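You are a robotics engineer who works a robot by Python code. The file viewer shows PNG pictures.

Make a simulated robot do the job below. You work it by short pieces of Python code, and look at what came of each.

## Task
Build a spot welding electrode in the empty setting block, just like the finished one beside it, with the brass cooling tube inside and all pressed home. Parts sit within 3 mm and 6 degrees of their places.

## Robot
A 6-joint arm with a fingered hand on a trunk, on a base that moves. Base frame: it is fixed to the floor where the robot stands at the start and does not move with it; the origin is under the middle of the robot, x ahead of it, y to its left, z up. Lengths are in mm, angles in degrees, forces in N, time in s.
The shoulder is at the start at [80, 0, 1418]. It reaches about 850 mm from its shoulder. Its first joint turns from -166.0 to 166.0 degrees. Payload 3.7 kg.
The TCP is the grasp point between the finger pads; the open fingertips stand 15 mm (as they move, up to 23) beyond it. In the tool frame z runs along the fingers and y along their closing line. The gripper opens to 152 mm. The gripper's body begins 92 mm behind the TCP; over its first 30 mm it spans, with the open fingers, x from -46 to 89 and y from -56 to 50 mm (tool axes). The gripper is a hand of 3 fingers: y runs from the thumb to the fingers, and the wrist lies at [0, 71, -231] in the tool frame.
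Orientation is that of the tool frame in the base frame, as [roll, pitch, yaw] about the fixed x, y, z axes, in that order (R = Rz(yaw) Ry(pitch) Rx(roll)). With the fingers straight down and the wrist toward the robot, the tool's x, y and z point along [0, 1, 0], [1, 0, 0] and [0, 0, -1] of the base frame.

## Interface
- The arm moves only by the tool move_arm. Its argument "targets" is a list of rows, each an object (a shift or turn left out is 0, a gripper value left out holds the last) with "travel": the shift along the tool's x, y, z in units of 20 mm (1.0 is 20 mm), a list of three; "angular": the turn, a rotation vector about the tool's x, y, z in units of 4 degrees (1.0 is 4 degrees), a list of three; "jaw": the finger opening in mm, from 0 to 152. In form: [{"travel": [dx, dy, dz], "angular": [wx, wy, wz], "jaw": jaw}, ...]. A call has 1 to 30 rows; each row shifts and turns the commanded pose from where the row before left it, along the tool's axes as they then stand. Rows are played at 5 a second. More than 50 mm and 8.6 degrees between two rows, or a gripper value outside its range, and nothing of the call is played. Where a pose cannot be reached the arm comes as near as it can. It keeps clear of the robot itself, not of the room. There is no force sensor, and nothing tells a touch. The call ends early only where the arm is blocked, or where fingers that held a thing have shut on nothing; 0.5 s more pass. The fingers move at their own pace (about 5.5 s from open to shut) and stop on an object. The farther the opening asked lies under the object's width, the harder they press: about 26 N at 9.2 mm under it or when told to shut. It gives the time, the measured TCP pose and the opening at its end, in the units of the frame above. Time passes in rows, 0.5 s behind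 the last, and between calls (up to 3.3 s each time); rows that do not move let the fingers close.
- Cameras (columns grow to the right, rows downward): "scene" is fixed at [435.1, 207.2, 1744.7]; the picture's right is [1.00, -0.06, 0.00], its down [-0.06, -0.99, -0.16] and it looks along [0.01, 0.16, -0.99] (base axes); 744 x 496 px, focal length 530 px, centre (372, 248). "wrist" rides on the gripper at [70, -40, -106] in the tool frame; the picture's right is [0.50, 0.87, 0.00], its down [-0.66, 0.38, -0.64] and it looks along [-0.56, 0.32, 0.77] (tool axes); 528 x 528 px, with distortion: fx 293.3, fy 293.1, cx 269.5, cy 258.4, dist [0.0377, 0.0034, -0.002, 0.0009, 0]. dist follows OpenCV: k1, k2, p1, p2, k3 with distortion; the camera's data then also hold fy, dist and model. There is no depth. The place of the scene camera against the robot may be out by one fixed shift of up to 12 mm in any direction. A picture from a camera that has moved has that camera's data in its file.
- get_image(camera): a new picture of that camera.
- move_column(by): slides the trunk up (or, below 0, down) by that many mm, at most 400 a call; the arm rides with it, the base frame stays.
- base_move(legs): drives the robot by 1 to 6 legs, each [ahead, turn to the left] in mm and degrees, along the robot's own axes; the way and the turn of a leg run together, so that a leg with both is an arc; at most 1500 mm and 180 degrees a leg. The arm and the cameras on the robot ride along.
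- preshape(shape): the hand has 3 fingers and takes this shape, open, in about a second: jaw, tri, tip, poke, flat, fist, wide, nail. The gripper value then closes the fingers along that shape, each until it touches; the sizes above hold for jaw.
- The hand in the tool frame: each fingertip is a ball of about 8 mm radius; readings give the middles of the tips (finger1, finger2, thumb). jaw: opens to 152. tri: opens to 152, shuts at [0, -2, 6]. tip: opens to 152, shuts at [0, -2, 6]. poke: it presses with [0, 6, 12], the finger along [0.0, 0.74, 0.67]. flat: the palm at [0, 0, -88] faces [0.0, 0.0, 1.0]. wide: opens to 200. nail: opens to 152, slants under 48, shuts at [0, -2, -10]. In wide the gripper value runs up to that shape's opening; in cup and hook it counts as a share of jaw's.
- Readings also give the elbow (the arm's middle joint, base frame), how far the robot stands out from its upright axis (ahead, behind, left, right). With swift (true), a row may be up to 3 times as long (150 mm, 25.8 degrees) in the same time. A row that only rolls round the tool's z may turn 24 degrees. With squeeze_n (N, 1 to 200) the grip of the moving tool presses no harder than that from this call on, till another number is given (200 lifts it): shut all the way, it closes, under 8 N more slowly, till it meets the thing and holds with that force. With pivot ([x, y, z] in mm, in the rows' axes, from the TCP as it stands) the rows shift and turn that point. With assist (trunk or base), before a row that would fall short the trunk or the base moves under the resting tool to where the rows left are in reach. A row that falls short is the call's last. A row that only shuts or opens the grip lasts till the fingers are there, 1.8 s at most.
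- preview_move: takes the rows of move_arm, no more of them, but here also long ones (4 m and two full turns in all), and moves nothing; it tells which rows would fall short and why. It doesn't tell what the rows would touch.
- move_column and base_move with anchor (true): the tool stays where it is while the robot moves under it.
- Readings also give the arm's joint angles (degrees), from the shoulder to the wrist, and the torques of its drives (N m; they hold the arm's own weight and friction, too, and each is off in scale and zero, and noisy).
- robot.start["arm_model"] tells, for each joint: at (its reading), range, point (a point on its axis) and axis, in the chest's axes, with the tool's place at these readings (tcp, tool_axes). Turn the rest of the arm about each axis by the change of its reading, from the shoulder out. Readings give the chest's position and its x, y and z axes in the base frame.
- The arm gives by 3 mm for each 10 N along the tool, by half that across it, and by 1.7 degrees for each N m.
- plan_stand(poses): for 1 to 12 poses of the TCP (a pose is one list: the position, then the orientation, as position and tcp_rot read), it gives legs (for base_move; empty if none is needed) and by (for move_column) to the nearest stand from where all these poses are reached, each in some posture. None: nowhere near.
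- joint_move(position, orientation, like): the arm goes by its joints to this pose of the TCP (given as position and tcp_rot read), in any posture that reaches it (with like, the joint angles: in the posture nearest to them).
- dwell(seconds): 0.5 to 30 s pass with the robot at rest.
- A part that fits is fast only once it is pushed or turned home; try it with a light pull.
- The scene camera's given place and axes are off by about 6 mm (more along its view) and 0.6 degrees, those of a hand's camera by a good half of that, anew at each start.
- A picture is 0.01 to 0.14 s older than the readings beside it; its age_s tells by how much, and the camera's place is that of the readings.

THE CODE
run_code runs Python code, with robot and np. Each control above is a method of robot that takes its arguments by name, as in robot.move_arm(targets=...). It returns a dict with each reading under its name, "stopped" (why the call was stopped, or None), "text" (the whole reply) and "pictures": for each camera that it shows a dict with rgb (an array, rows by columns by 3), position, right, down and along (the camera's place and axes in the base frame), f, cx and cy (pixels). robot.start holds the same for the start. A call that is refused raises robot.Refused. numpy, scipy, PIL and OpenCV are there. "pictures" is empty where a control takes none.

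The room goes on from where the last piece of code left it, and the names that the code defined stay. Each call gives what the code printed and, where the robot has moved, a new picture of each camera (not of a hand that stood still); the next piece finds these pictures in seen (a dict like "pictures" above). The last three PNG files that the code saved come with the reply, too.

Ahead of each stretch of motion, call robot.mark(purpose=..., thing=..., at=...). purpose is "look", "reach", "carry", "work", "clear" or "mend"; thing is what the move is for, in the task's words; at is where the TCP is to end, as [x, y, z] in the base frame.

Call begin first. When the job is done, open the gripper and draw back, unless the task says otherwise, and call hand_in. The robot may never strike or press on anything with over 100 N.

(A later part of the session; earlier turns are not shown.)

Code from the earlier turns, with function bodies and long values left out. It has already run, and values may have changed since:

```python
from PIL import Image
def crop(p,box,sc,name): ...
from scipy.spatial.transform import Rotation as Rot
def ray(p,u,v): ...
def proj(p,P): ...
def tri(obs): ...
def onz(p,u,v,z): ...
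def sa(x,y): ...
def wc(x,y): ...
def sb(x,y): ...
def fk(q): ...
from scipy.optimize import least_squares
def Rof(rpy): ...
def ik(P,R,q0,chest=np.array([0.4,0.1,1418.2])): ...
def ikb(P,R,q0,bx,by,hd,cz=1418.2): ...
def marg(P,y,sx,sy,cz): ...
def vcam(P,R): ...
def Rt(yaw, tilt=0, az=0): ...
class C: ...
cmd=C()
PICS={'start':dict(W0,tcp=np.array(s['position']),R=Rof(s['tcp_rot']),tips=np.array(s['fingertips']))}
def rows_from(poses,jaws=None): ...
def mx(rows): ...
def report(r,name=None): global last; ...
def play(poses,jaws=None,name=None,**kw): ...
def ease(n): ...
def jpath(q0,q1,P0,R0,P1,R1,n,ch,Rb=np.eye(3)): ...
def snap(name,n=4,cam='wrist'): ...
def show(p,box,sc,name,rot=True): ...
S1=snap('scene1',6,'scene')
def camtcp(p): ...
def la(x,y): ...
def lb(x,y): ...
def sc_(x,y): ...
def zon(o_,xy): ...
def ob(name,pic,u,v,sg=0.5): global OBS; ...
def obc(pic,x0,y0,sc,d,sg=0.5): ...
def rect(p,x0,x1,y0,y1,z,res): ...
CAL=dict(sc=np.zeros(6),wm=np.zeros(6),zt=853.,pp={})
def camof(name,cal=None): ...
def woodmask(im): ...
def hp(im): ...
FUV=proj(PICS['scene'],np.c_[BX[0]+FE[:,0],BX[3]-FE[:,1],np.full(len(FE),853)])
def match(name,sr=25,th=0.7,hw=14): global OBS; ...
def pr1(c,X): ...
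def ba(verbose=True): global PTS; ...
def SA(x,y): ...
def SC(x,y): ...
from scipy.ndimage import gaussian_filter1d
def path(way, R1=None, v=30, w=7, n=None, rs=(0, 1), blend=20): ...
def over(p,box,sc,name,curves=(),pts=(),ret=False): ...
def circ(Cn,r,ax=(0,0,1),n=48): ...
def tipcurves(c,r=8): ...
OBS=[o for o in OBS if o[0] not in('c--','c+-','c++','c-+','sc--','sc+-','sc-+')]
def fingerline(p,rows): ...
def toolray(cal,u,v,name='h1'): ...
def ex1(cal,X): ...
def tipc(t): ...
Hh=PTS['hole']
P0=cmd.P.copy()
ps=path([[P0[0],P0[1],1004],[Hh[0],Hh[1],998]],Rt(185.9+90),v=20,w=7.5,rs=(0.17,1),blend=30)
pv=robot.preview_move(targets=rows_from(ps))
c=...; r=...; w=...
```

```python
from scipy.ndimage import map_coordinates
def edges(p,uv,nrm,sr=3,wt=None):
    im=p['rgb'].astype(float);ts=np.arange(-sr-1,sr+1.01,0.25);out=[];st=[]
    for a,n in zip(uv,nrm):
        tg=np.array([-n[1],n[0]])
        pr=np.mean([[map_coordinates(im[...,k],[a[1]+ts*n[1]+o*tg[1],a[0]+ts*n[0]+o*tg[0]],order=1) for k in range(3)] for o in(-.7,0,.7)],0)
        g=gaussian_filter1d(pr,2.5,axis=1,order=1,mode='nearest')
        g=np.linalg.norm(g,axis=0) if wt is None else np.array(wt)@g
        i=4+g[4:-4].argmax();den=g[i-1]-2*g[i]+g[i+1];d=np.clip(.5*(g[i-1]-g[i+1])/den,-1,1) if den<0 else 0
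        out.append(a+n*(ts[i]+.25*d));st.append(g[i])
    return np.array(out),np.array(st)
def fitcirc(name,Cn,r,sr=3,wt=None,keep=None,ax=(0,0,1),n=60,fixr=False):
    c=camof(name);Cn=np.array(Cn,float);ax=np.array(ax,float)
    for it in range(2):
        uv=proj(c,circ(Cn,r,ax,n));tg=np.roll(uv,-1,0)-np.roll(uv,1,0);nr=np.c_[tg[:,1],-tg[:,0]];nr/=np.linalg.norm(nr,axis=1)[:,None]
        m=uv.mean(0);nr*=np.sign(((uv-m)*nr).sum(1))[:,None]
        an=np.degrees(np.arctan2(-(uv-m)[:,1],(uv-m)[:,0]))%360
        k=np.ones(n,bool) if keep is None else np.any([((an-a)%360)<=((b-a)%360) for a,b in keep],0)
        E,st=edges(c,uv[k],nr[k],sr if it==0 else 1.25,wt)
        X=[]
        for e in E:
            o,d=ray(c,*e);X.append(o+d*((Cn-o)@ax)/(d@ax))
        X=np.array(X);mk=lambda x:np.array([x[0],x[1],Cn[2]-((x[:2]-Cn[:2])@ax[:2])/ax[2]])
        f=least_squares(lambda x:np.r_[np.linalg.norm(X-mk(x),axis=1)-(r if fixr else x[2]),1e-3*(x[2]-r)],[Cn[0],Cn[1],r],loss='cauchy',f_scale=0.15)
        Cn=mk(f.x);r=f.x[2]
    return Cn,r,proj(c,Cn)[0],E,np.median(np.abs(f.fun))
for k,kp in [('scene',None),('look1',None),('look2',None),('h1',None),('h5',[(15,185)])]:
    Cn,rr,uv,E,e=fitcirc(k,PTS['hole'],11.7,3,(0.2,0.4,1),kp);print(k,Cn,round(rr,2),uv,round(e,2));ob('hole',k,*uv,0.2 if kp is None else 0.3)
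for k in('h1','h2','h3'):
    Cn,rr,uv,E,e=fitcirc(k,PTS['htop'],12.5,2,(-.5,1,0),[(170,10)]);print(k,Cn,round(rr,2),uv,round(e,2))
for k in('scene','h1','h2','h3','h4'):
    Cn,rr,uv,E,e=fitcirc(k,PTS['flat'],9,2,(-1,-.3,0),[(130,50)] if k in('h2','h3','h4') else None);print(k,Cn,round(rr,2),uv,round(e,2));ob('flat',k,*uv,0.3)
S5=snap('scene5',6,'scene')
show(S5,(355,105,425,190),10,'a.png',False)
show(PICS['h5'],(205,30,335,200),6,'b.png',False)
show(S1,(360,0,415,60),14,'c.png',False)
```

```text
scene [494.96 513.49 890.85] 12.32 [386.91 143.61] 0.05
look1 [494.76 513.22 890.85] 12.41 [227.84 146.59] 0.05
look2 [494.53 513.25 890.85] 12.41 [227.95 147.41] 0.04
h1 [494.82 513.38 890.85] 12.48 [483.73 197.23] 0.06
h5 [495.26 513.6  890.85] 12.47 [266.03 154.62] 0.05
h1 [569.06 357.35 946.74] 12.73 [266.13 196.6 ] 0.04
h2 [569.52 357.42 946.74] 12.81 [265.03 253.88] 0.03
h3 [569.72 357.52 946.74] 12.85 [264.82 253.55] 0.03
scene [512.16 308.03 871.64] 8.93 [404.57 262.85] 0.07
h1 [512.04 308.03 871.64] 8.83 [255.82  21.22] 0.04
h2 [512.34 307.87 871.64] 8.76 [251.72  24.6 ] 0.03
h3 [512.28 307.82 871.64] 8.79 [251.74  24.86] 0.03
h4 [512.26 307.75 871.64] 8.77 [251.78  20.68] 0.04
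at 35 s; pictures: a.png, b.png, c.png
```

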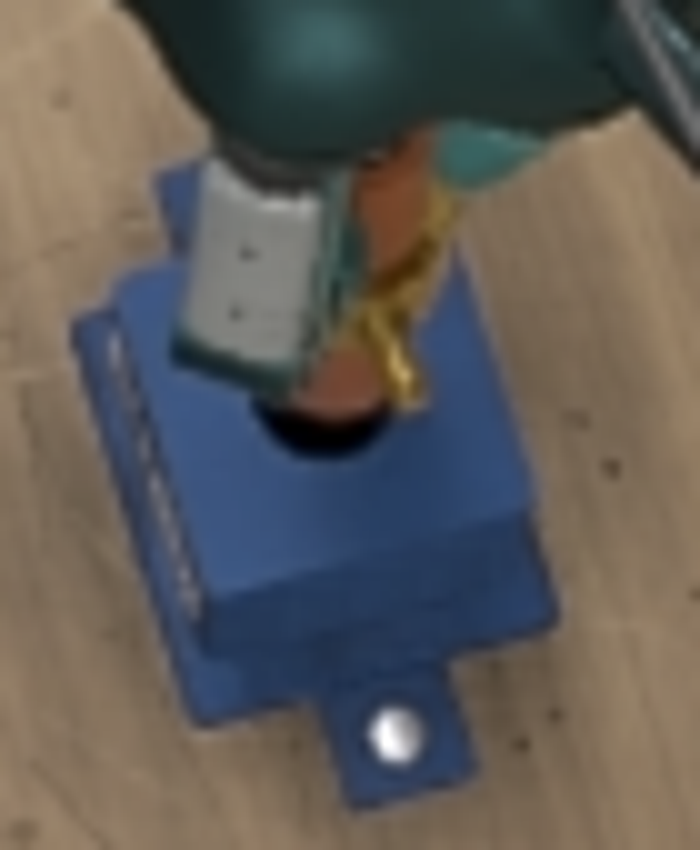

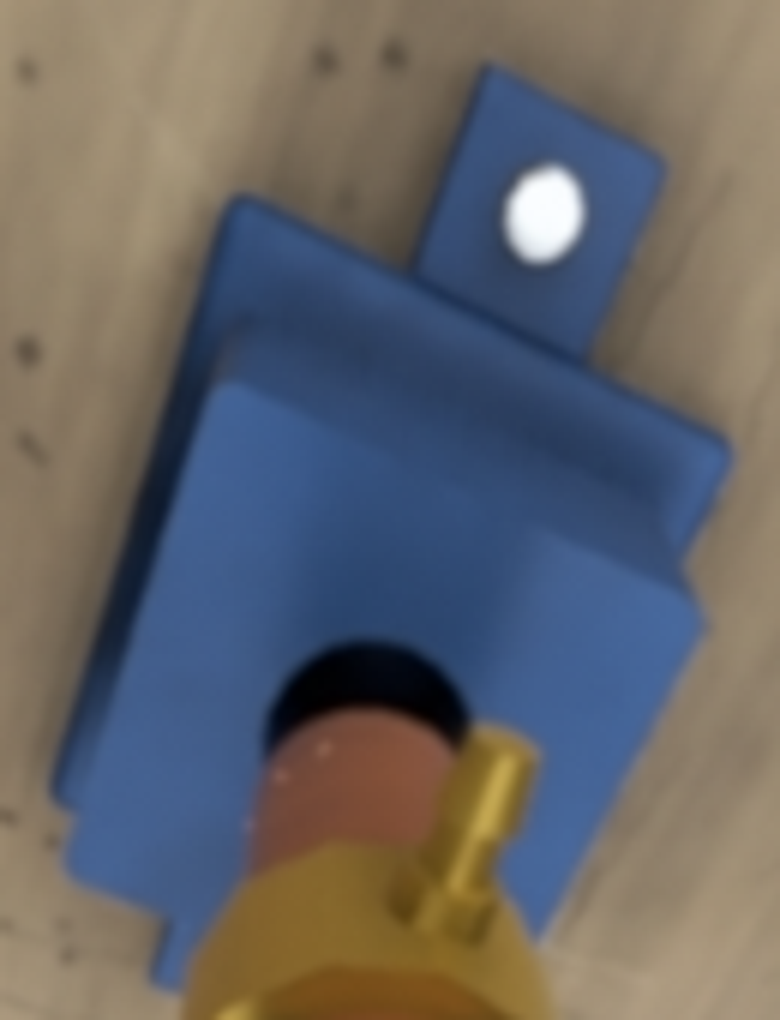

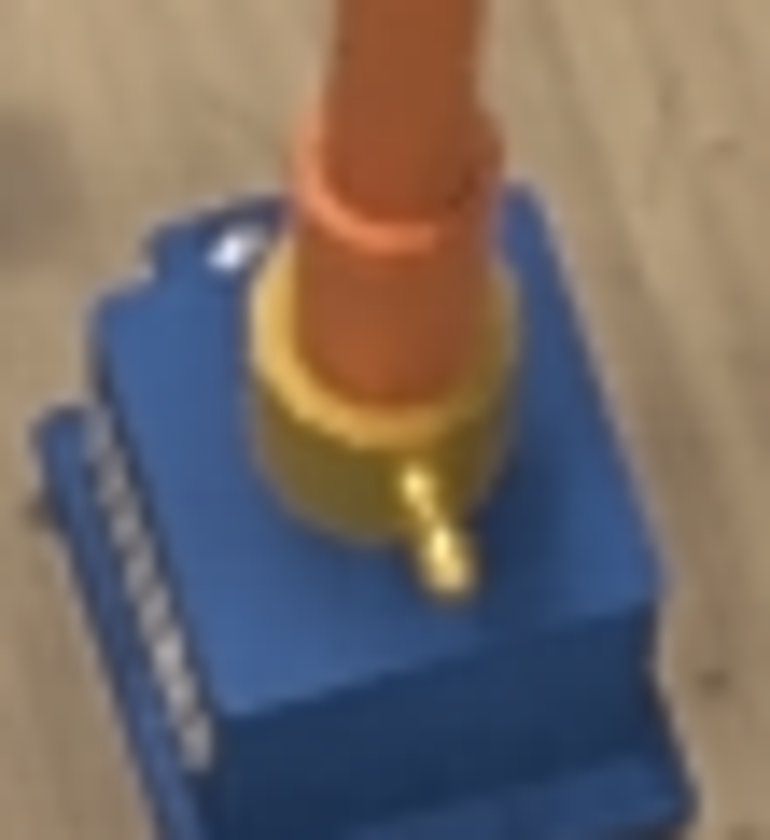

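```python
for k in('h1','h2','h3'):
    Cn,rr,uv,E,e=fitcirc(k,PTS['htop'],12.5,2,(-.5,1,0),[(170,10)]);ob('htop',k,*uv,0.2)
obc('h5',205,30,6,{'b-':(545,214)},0.3)
def ex2(cal,X):
    # commanded poses since the trunk move share one offset
    ks=[k for k in SAME if k in cal['pp']];D=np.array([camof(k,cal)['P']-PICS[k]['cP'] for k in ks]);return ((D-D.mean(0))/0.4).ravel()
SAME=['h4','h5'];EXTRA=[ex1,ex2]
for k in('h4','h5'): match(k,4,0.55)
ba()
PICS['scene5']['rgb']=S5['rgb']
TH=fitcirc('scene5',[568,357,870],12.4,3,(1,1,1));print('tray hole',TH[:2])
c4,c5=camof('h4'),camof('h5')
tl=lambda c,X:c['Rtool'].T@(np.array(X)-c['P'])
wd=lambda c,x:c['P']+c['Rtool']@np.array(x)
print('tray hole in tool h4',tl(c4,TH[0]),'htop in tool',tl(c4,PTS['htop']))
print('block hole in tool h5',tl(c5,PTS['hole']))
for k in('h1','h2','h3'): print(fitcirc(k,PTS['htop'],12.5,2,(-.5,1,0),[(170,10)])[:2])
for k,c in(('h4',c4),('h5',c5)):
    Cn,rr,uv,E,e=fitcirc(k,wd(c,tl(c4,PTS['htop'])),12.5,2,(-.5,1,0),[(170,10)]);print(k,tl(c,Cn),rr,uv)
for z in (898,901,904,907):
    Cn,rr,uv,E,e=fitcirc('h5',[495.3,513.5,z],11.3,3,(-1,0,0),[(45,170)]);C2=fitcirc('scene5',[495.3,513.5,z],11.3,2,(-1,0,0),[(240,340)],fixr=True);print(z,Cn,rr,e,C2[0])
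print(c5['P'],Rot.from_matrix(c5['Rtool']).as_euler('xyz',degrees=True))
# nipples
n5=tri([(c5,205+508/6-.5,30+737/6-.5),(camof('scene5'),355+409/10-.5,105+406/10-.5)]);print(n5)
n5=onz(c5,205+508/6-.5,30+737/6-.5,PTS['nip'][2]+c5['P'][2]-c4['P'][2]);print(n5,np.degrees(np.arctan2(*(wd(c5,tl(c4,PTS['htop']))-n5)[1::-1])))
print('tray nip',np.degrees(np.arctan2(*(PTS['htop']-PTS['nip'])[1::-1])))
cs=camof('scene')
for z in (905,908,911):
    a,b=onz(cs,360+415/14-.5,483/14-.5,z),onz(cs,360+452/14-.5,592/14-.5,z);print(a,b,np.degrees(np.arctan2(*(a-b)[1::-1])))
bs=[onz(cs,*sb(*q)[1:],854) for q in [(188,626),(272,891),(184,89),(270,343)]];print(bs,[np.degrees(np.arctan2(*(bs[i]-bs[i+1])[1::-1])) for i in(0,2)],(bs[0]+bs[1])/2,(bs[2]+bs[3])/2)
```

```text
h4 matches 22 shift [0.   0.03]
h5 matches 19 shift [0.03 0.09]
rms 0.43 sc [ 5.64 -8.51 17.93 -0.29 -0.57  0.07] wm [-0.68  0.39  4.45 -0.26 -0.01 -0.29] +- [0.52 0.29 1.9  0.06 0.06 0.13] zt 843.5 +- 1.9
   h1 [-0.94 -0.08 -0.52 -0.13  0.06  0.15]
   h2 [-0.27 -0.46  1.12  0.07 -0.03 -0.02]
   h3 [-1.47 -0.44  0.46  0.04 -0.01  0.01]
   h4 [-0.38  0.09  0.32 -0.08  0.02  0.02]
   h5 [-0.93 -0.7   0.51  0.01 -0.05 -0.02]
   look1 [-1.09  1.18  2.46  0.19 -0.02 -0.2 ]
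   look2 [-0.01  0.66 -0.04 -0.01  0.03  0.05]
   start [ 0.18  0.43  0.83  0.02 -0.05  0.07]
   up [ 0.31  0.29 -0.22 -0.01  0.01  0.04]
   point [529.83 261.63 881.56] [1.05 0.79 2.09]
   shank [599.08 219.83 907.51] [1.02 0.75 2.09]
   t1 [462.95 371.52 846.75] [0.92 0.65 2.1 ]
   t2 [512.64 159.82 845.83] [1.18 1.   2.15]
   st [583.85 178.07 868.99] [1.36 1.14 2.16]
   tubetop [584.36 282.98 957.15] [0.95 0.55 2.09]
   flat [512.15 307.77 870.84] [0.64 0.44 2.03]
   b- [506.51 462.69 852.4 ] [0.46 0.48 1.99]
   b+ [481.96 562.98 854.15] [1.01 1.5  3.05]
   sb- [519.54 671.78 849.8 ] [1.08 1.83 2.82]
   nip [536.67 348.27 904.88] [0.65 0.51 2.23]
   htop [568.16 356.46 948.22] [0.74 0.54 2.09]
   hole [494.94 513.54 889.72] [0.41 0.49 1.91]
tray hole (array([567.57, 355.98, 870.  ]), np.float64(13.054725749522358))
tray hole in tool h4 [ 0.61 -0.64 66.46] htop in tool [ -0.03  -0.33 -11.76]
block hole in tool h5 [ -0.54  -0.73 108.59]
(array([568.1 , 356.5 , 948.22]), np.float64(12.542746742168571))
(array([568.17, 356.42, 948.22]), np.float64(12.571147625306686))
(array([568.17, 356.47, 948.22]), np.float64(12.578772088210645))
h4 [ -1.02   0.35 -11.76] 12.618798084816971 [266.36 267.66]
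h5 [ -1.06  -0.17 -11.76] 13.147623585691262 [265.23 267.25]
898 [493.25 516.84 898.  ] 11.935611271458374 0.05697230028072919 [496.68 516.86 898.  ]
901 [493.1 516.9 901. ] 12.836199706137956 0.051567703787757324 [496.49 515.8  901.  ]
904 [493.71 516.01 904.  ] 12.821848142750456 0.04419311283427518 [496.29 514.73 904.  ]
907 [494.45 514.96 907.  ] 12.62399767227997 0.04474432651245763 [496.09 513.67 907.  ]
[494.67 512.76 998.31] [179.8    0.11 -84.  ]
(array([503.58, 483.23, 964.52]), [0.2, 0.2])
[504.27 482.45 966.73] 106.9209543493714
tray nip 14.578767350624195
[511.25 707.44 905.  ] [514.87 692.56 905.  ] 103.66668509415364
[511.01 705.66 908.  ] [514.61 690.83 908.  ] 103.66668509415341
[510.76 703.88 911.  ] [514.35 689.1  911.  ] 103.6666850941534
[array([481.98, 563.02, 854.  ]), array([505.43, 462.89, 854.  ]), array([493.83, 772.51, 854.  ]), array([518.89, 669.93, 854.  ])] [np.float64(103.1816333975321), np.float64(103.7316311449521)] [493.7  512.96 854.  ] [506.36 721.22 854.  ]
at 35 s; pictures: none, as the robot has not moved
```

```python
for z in (901,904,907,910,913):
    Cn,rr,uv,E,e=fitcirc('h5',onz(c5,265.5,163.5,z),11,2.5,(-1,0,0),[(50,135)],n=120);C2=fitcirc('scene5',onz(cs,388,140,z),11,2,(-1,0,0),[(240,320)],fixr=True);print(z,Cn,tl(c5,Cn),round(rr,2),round(e,2),C2[0])
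Ct,rt,uv,Et,e=fitcirc('h5',wd(c5,[-.7,.2,-12.3]),12.55,1.5,None,[(170,10)]);print(tl(c5,Ct),rt)
Ct4,rt,uv,Et4,e=fitcirc('h4',wd(c4,[-.7,.2,-12.3]),12.55,1.5,None,[(170,10)]);print(tl(c4,Ct4),rt)
Hh=PTS['hole']
over(c5,(235,125,305,205),14,'a.png',[proj(c5,circ(Hh,12.4)),proj(c5,circ([Hh[0],Hh[1],907],11))])
over(camof('scene5'),(370,125,405,160),24,'b.png',[proj(cs,circ(Hh,12.4)),proj(cs,circ([Hh[0],Hh[1],907],11))])
```

```text
901 [492.69 517.5  901.  ] [-4.74  1.13 97.32] 13.51 0.02 [496.53 515.48 901.  ]
904 [493.43 516.45 904.  ] [-3.63  0.52 94.32] 13.31 0.02 [496.33 514.42 904.  ]
907 [494.17 515.4  907.  ] [-2.51 -0.1  91.32] 13.11 0.02 [496.13 513.36 907.  ]
910 [494.91 514.34 910.  ] [-1.39 -0.72 88.31] 12.9 0.02 [495.94 512.29 910.  ]
913 [495.65 513.29 913.  ] [-0.27 -1.33 85.31] 12.7 0.02 [495.74 511.23 913.  ]
[ -0.68   0.21 -12.3 ] 12.506128286436857
[ -0.58   0.11 -12.3 ] 12.551555290555575
at 35 s; pictures: a.png, b.png
```

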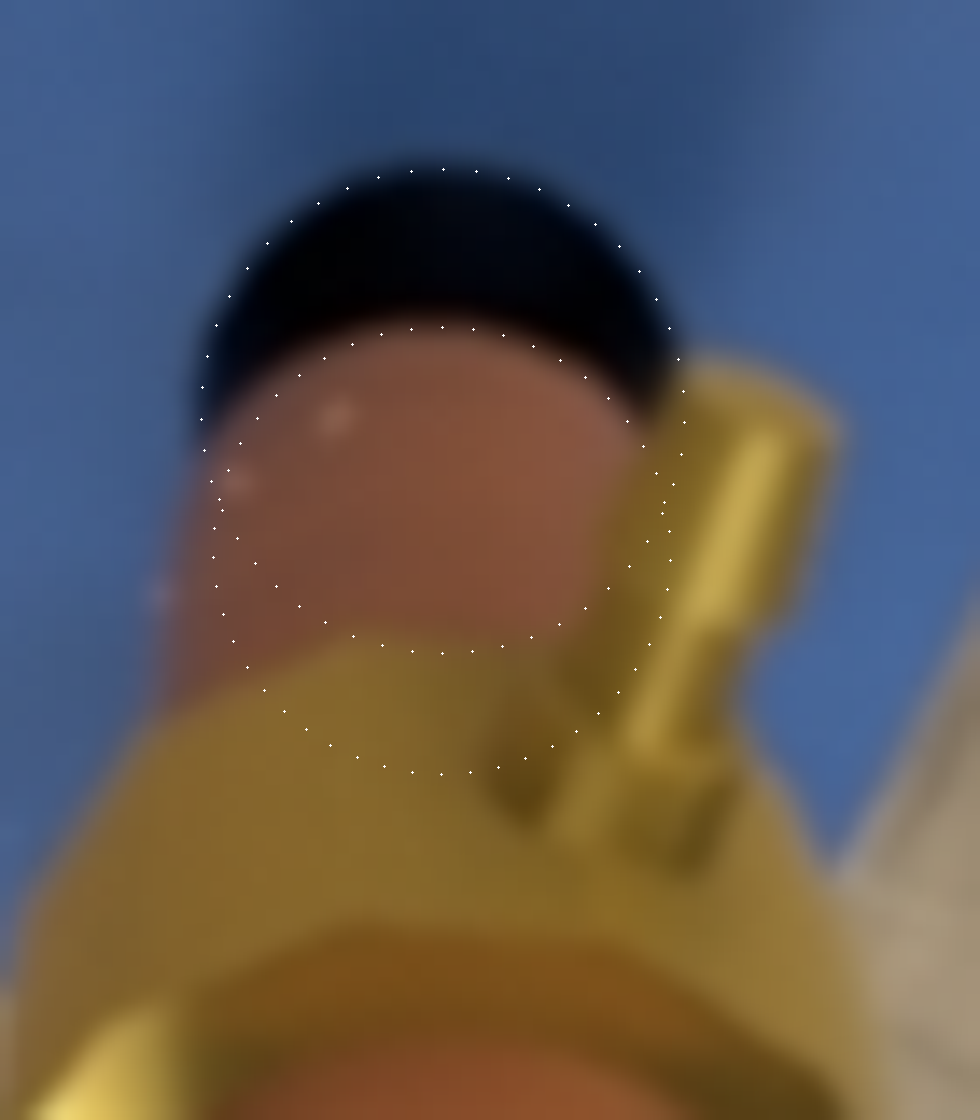

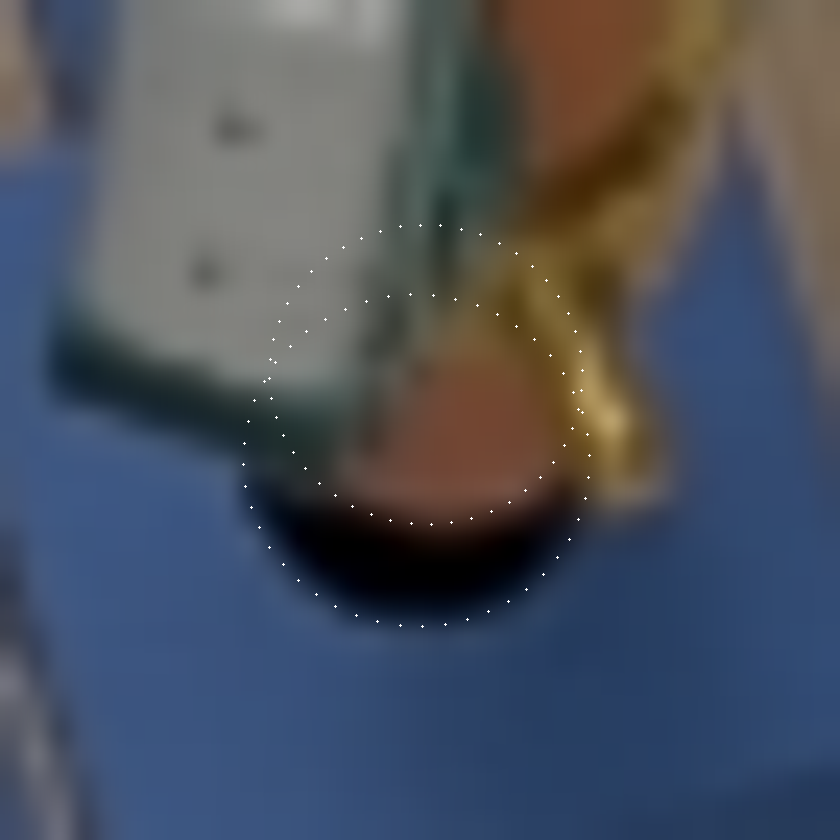

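```python
def ztab(pic,x0,y0,sc,d,xy):
    for n,(x,y) in d.items(): print(pic,n,zon((camof(pic),x0+x/sc-.5,y0+y/sc-.5),xy))
cl=camof('look1')
print(tri([(cl,275+381/8-.5,200+756/8-.5),(cs,360+397/14-.5,150/14-.5)]))
SXY=np.array([507.3,722.])
def model(xy,L): return [circ([xy[0],xy[1],z],r) for z,r in L]
ML=[(889.7,12.5),(894,16.5),(916,16.5),(952,12.5),(979,8.8),(996,8.8),(1004,1)]
a=over(cl,(295,235,345,340),10,'',[proj(cl,m) for m in model(SXY,ML)],ret=True)
c2=camof('look2')
b=over(c2,(293,237,343,342),10,'',[],ret=True)
Image.fromarray(np.hstack([a,b])).save('a.png')
over(cs,(360,0,415,60),14,'b.png',[proj(cs,m) for m in model(SXY,ML)])
over(c5,(110,275,190,375),10,'c.png',[proj(c5,m) for m in model(SXY,ML)])
```

```text
(array([508.05, 722.15, 952.33]), [0.0, 0.0])
at 35 s; pictures: a.png, b.png, c.png
```

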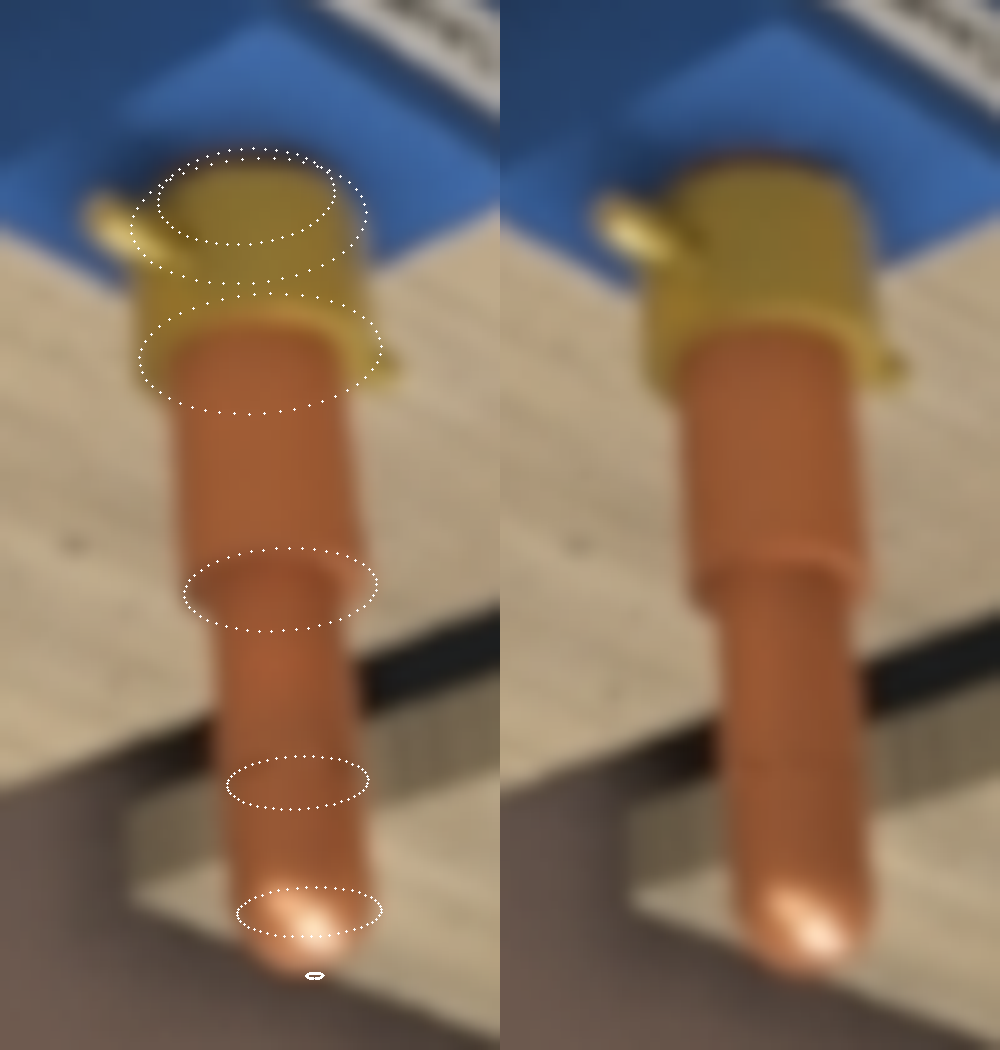

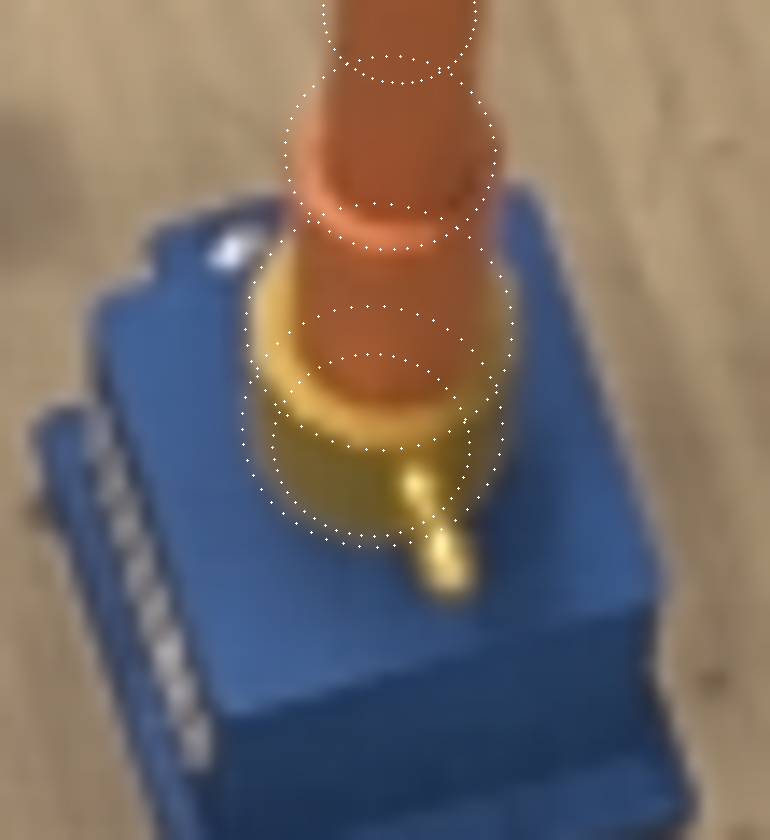

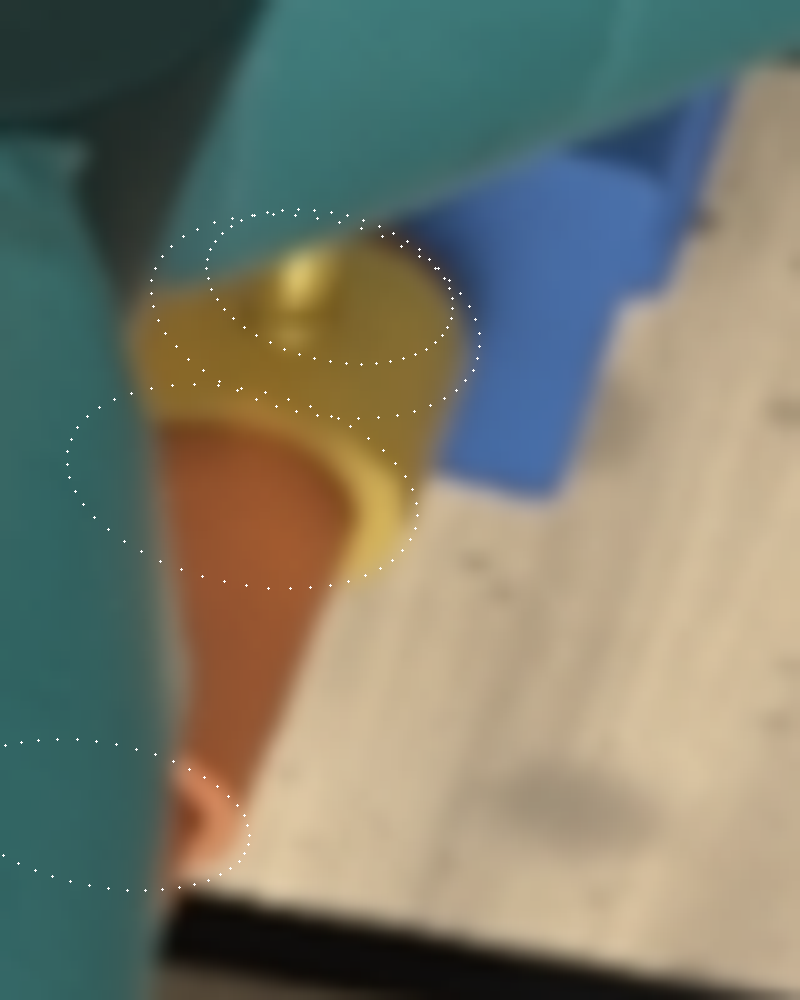

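```python
def align(c,top,bot,target,dyaw=0,gain=1.):
    # commanded pose that stands the held axis (tool frame top->bot) upright with its lower end at target
    a=c['Rtool']@(np.array(bot,float)-top);a/=np.linalg.norm(a)
    D=Rot.from_euler('z',dyaw,degrees=True).as_matrix()@Rot.from_rotvec(gain*np.cross(a,[0,0,-1])).as_matrix()
    Pn=np.array(target)-D@c['Rtool']@np.array(bot,float)
    return cmd.P+(Pn-c['P']),D@cmd.R
Pn,Rn=align(c5,[-.68,.21,-12.3],[-.9,-.85,90],[Hh[0],Hh[1],884],-1.3,0.8)
print(Pn,Rot.from_matrix(Rn).as_euler('xyz',degrees=True))
up=lambda P,dz:np.array(P,float)+[0,0,dz]
ps=[(up(Pn,d),Rn) for d in (17,11,7,4.5,2,0)]
r=play(ps)
def loc(name,sr=5):
    # pose of one wrist picture from the bench grain, calibration fixed
    match(name,sr,0.55);o=[x for x in OBS if x[1]==name and x[0][:2]=='f_'];cs=camof('scene')
    F=np.array([FM.get(x[0],onz(cs,*FUV[int(x[0][2:])],CAL['zt'])) for x in o]);U=np.array([x[2:4] for x in o]);p=PICS[name]
    def f(e):
        CAL['pp'][name]=e;c=camof(name)
        return np.r_[e/[1,1,1,.08,.08,.08],(c['P']-p['tcp'])/1.2,np.degrees(Rot.from_matrix(c['Rtool']@p['R'].T).as_rotvec())/.1,((proj(c,F)-U)/.3).ravel() if len(o) else []]
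    CAL['pp'][name]=least_squares(f,np.zeros(6),loss='soft_l1',f_scale=2).x;c=camof(name)
    print(name,'P',c['P'],'P-cmd',c['P']-p['cP'],'rot',np.degrees(Rot.from_matrix(c['Rtool']@p['cR'].T).as_rotvec()));return c
def mkFM():
    global FM
    d={}
    cams={k:camof(k) for k in CAL['pp']}
    for o in OBS:
        if o[0][:2]=='f_' and o[1] in cams and o[1] not in('start','up'): d.setdefault(o[0],[]).append(onz(cams[o[1]],o[2],o[3],CAL['zt']))
    FM={k:np.median(v,0) for k,v in d.items()}
mkFM()
w=snap('h6');c=loc('h6')
Ct,rt,uv,Et,e=fitcirc('h6',wd(c,[-.7,.2,-12.3]),12.55,1.5,None,[(170,10)]);print(tl(c,Ct),rt)
over(c,(200,100,340,300),5,'a.png',[proj(c,circ(Hh,12.4))])
```

```text
[494.7  512.56 973.69] [179.69  -0.18 -85.4 ]
t 36.8 stopped None pos [493.9 513.8 974.5] rot [179.6, -0.4, -85.2] meas-cmd [-0.8   1.24  0.81] [-0.22  0.07  0.2 ] w 20.4
   q [49.1, 27.1, 0.0, 86.4, -17.3, -77.6, -155.3] tau [1.55, 17.89, 3.05, 7.08, -0.79, 1.1, -0.29] chest [34.9, 201.3, 1421.4] tips [[15.4, 9.1, 5.7], [-13.6, 8.3, 6.1], [-0.2, -17.0, 5.0]]
h6 matches 14 shift [0.83 1.24]
h6 P [495.02 512.75 974.44] P-cmd [0.32 0.2  0.74] rot [-0.2   0.08  0.13]
[ -0.63   0.25 -12.3 ] 12.522856928353725
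at 37 s; pictures: scene, wrist, a.png
```

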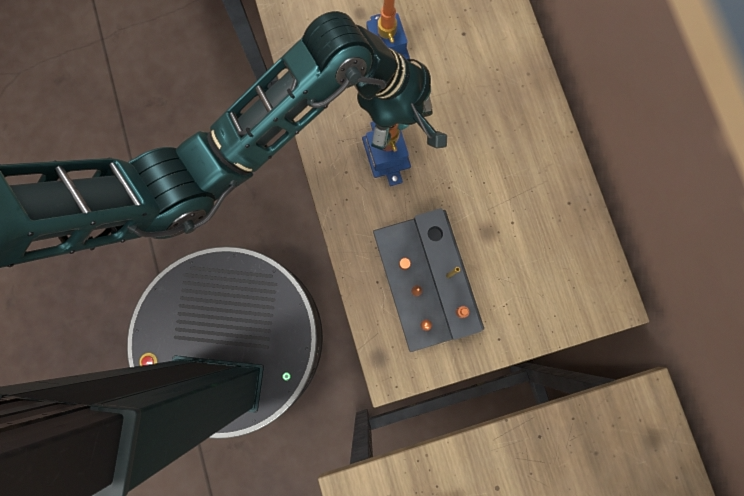

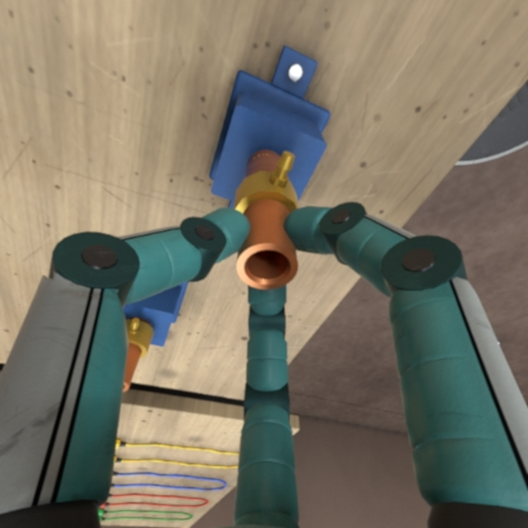

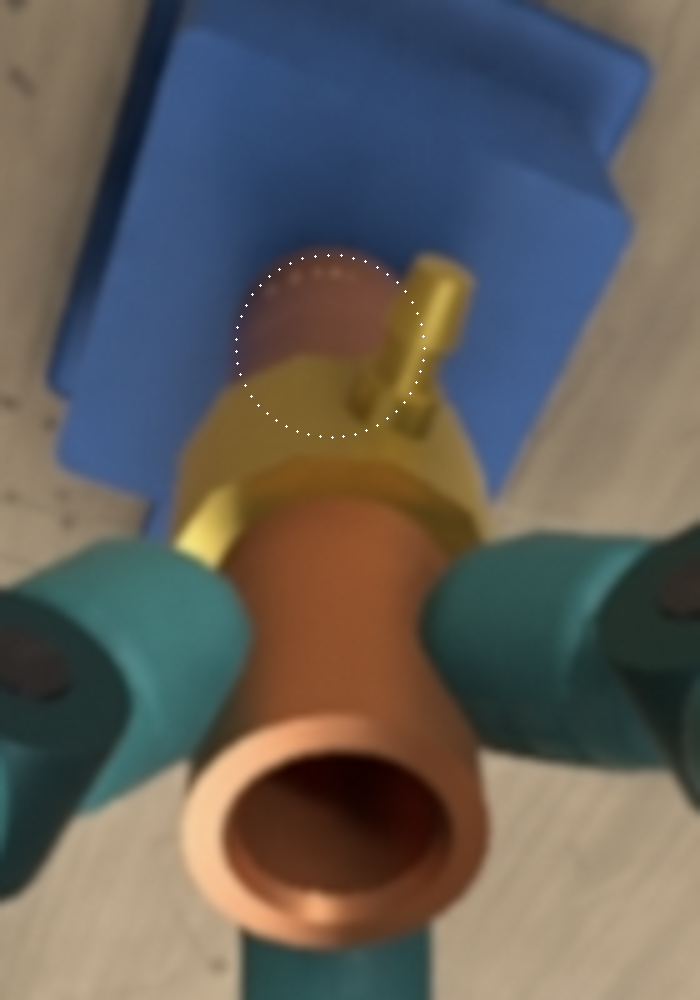

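```python
def down(z,v=6,jaw=None,hold=0,**kw):
    ps=path([[cmd.P[0],cmd.P[1],z]],v=v);ps+=[ps[-1]]*hold
    return play(ps,jaw,**kw)
r=down(962,5)
if r['position'][2]-cmd.P[2]<3.5 and r['joint torques'][1]>14:
    robot.mark(purpose="work",thing="press the electrode holder home in the setting block",at=[float(cmd.P[0]),float(cmd.P[1]),940])
    r=down(933,5,hold=1)
w=snap('h7');c=loc('h7')
Ct,rt,uv,Et,e=fitcirc('h7',wd(c,[-.7,.2,-12.3]),12.55,3,None,[(170,10)]);print(tl(c,Ct),rt,Ct)
over(c,(200,100,340,300),5,'a.png',[proj(c,m) for m in model(Hh,[(917,16.3),(952.3,12.55)])])
```

```text
t 38.1 stopped None pos [494.6 512.5 963.4] rot [179.6, -0.4, -85.2] meas-cmd [-0.1  -0.06  1.4 ] [-0.22  0.07  0.2 ] w 20.4
   q [49.2, 26.6, 0.0, 84.6, -17.4, -75.5, -154.7] tau [1.77, 17.74, 3.0, 7.9, -0.73, 1.03, -0.45] chest [35.0, 201.4, 1421.4] tips [[15.4, 9.1, 5.7], [-13.6, 8.3, 6.1], [-0.2, -17.0, 5.0]]
t 40.4 stopped None pos [494.1 511.9 939.2] rot [179.9, -0.3, -85.3] meas-cmd [-0.6  -0.66  6.2 ] [-0.1  -0.22  0.1 ] w 20.5
   q [49.1, 25.7, 0.0, 80.6, -17.9, -70.5, -153.0] tau [2.23, 11.76, 3.87, 4.26, -0.66, 0.28, -0.34] chest [33.8, 202.1, 1422.6] tips [[15.4, 9.1, 5.7], [-13.6, 8.3, 6.1], [-0.1, -17.8, 5.6]]
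h7 matches 9 shift [-1.11 -0.12]
h7 P [495.08 512.82 937.81] P-cmd [0.38 0.26 4.81] rot [-0.09 -0.19  0.14]
[ -1.19   0.33 -12.3 ] 12.603160509597645 [494.68 514.04 950.1 ]
at 40 s; pictures: scene, wrist, a.png
```

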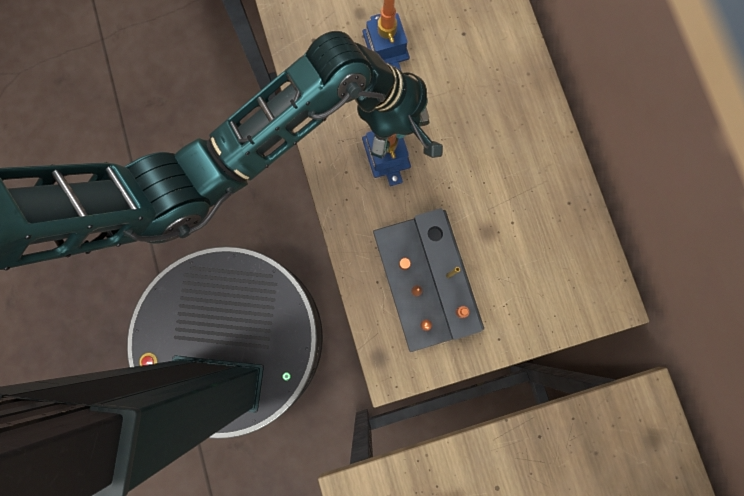

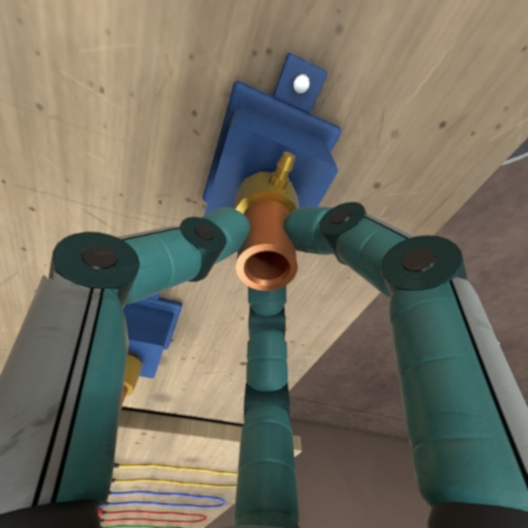

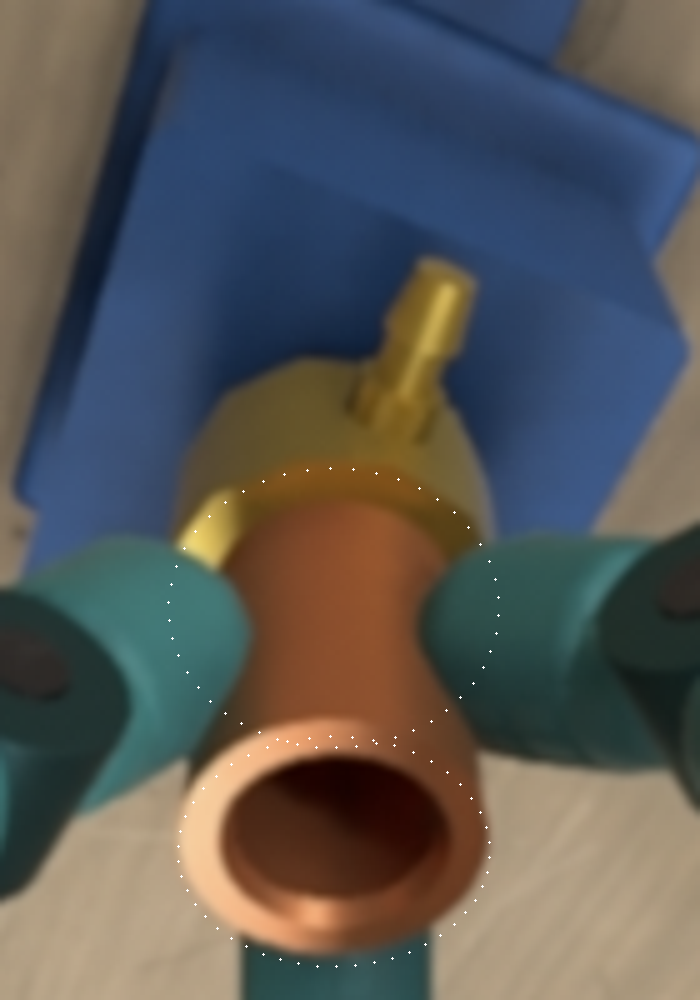

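```python
def htop(name,z=-12.5):
    c=camof(name);Ct,rt,uv,Et,e=fitcirc(name,wd(c,[-.9,.2,z]),12.55,3,None,[(170,10)]);print('  top uv',uv,'r',round(rt,2),'z on axis',zon((c,*uv),Hh[:2]))
htop('h7')
r=down(928,3,hold=1)
w=snap('h8');c=loc('h8');htop('h8')
zc=c['P'][2]-0.4
robot.mark(purpose="work",thing="light pull on the electrode holder",at=[float(cmd.P[0]),float(cmd.P[1]),float(zc+3)])
r=down(zc+3,5)
w=snap('h9');c=loc('h9');htop('h9')
```

```text
top uv [266.13 268.79] r 12.58 z on axis [495.   513.58 950.73]
t 41.7 stopped None pos [493.7 513.7 937.2] rot [-179.8, -0.2, -85.3] meas-cmd [-1.    1.14  9.2 ] [ 0.03 -0.51  0.1 ] w 20.6
   q [49.1, 25.7, 0.0, 80.1, -18.0, -69.8, -152.8] tau [2.11, 8.78, 3.19, 2.17, -0.5, 0.0, -0.38] chest [32.7, 199.9, 1422.5] tips [[15.4, 9.1, 5.7], [-13.6, 8.3, 6.1], [0.3, -16.7, 5.2]]
code14:18: RuntimeWarning: overflow encountered in cast
  uv=proj(p,P).astype(np.float32);dep=(P-p['position'])@p['along'];uv[dep<10]=-10
h8 matches 9 shift [ 1.9  -0.19]
h8 P [495.42 513.12 937.06] P-cmd [0.72 0.56 9.06] rot [ 0.06 -0.48  0.12]
  top uv [266.06 269.82] r 12.66 z on axis [495.32 513.8  950.68]
t 43.0 stopped None pos [493.3 512.3 939.8] rot [179.5, -0.4, -85.2] meas-cmd [-1.4  -0.26  0.14] [-0.23  0.17  0.2 ] w 20.5
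   q [49.2, 25.6, 0.0, 81.2, -17.7, -71.2, -153.3] tau [2.51, 17.19, 2.94, 7.8, -0.87, 0.94, -0.44] chest [34.9, 202.5, 1422.5] tips [[15.4, 9.1, 5.7], [-13.6, 8.3, 6.1], [-0.2, -18.0, 4.8]]
h9 matches 10 shift [ 1.66 -0.55]
h9 P [494.47 512.07 939.12] P-cmd [-0.23 -0.49 -0.54] rot [-0.23  0.14  0.18]
  top uv [266.46 267.8 ] r 12.5 z on axis [494.18 513.   951.13]
at 43 s; pictures: scene, wrist
```

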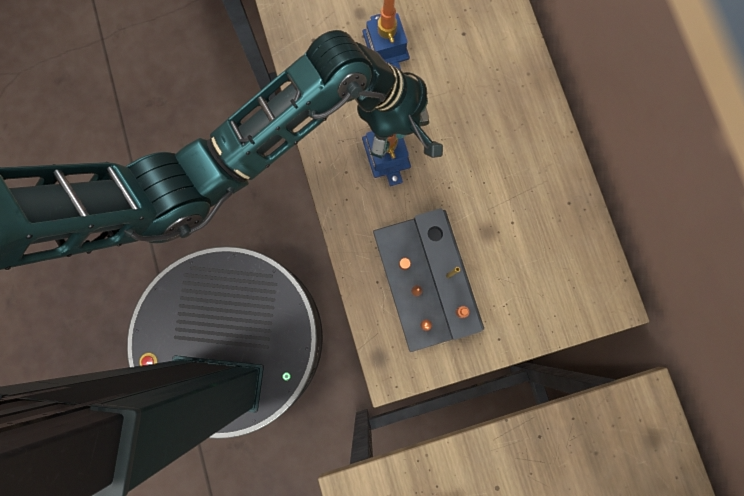

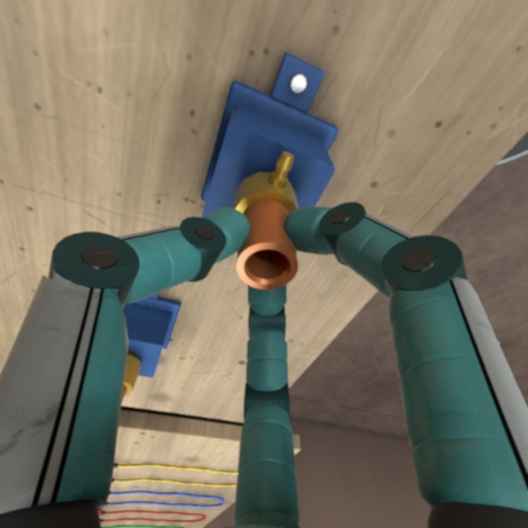

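```python
import warnings;warnings.filterwarnings('ignore')
r=down(cmd.P[2]+2.5,5)
w=snap('h10');c=loc('h10');htop('h10')
```

```text
t 43.9 stopped None pos [493.9 512.7 943.3] rot [179.5, -0.4, -85.2] meas-cmd [-0.8   0.14  1.14] [-0.23  0.17  0.2 ] w 20.4
   q [49.2, 25.8, 0.0, 81.4, -17.7, -71.6, -153.4] tau [1.73, 17.61, 3.58, 7.21, -0.77, 0.96, -0.38] chest [35.0, 202.4, 1422.6] tips [[15.4, 9.1, 5.7], [-13.6, 8.3, 6.1], [-0.2, -18.0, 4.8]]
h10 matches 10 shift [-0.43 -1.14]
h10 P [495.25 512.54 942.01] P-cmd [ 0.55 -0.01 -0.15] rot [-0.21  0.16  0.16]
  top uv [266.58 267.69] r 12.49 z on axis [494.89 513.5  953.87]
at 44 s; pictures: scene, wrist
```

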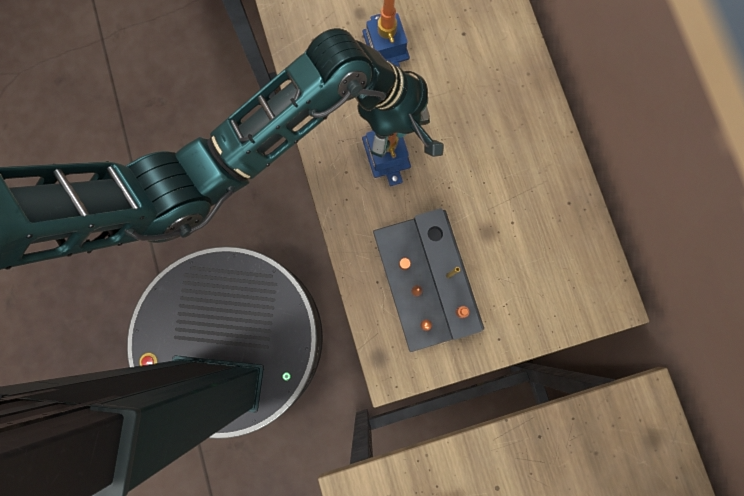

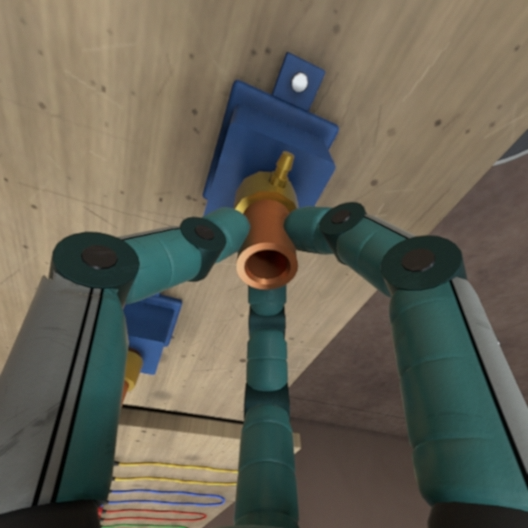

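```python
c3=camof('h3');T=PTS['htop']
over(c3,(225,145,305,235),11,'a.png',[proj(c3,m) for m in model(T,[(T[2]-34,16.3),(T[2]-56,16.3),(869.5,12.5),(T[2]-34,12.5)])])
SXY=np.array([508.1,722.3]);ims=[]
for k,box in (('h5',(115,285,175,375)),('h6',(110,305,170,395)),('look2',(290,235,350,325))):
    c=camof(k);ims.append(over(c,box,9,'',[proj(c,m) for m in model(SXY,[(889.7,12.5),(950.7-56,16.3),(950.7-34,16.3),(950.7,12.5)])],ret=True))
Image.fromarray(np.hstack(ims)).save('b.png')
Image.fromarray(np.hstack([over(camof(k),(235,135,305,205),7,'',ret=True) for k in('h5','h6','h10')])).save('c.png')
```

```text
at 44 s; pictures: a.png, b.png, c.png
```

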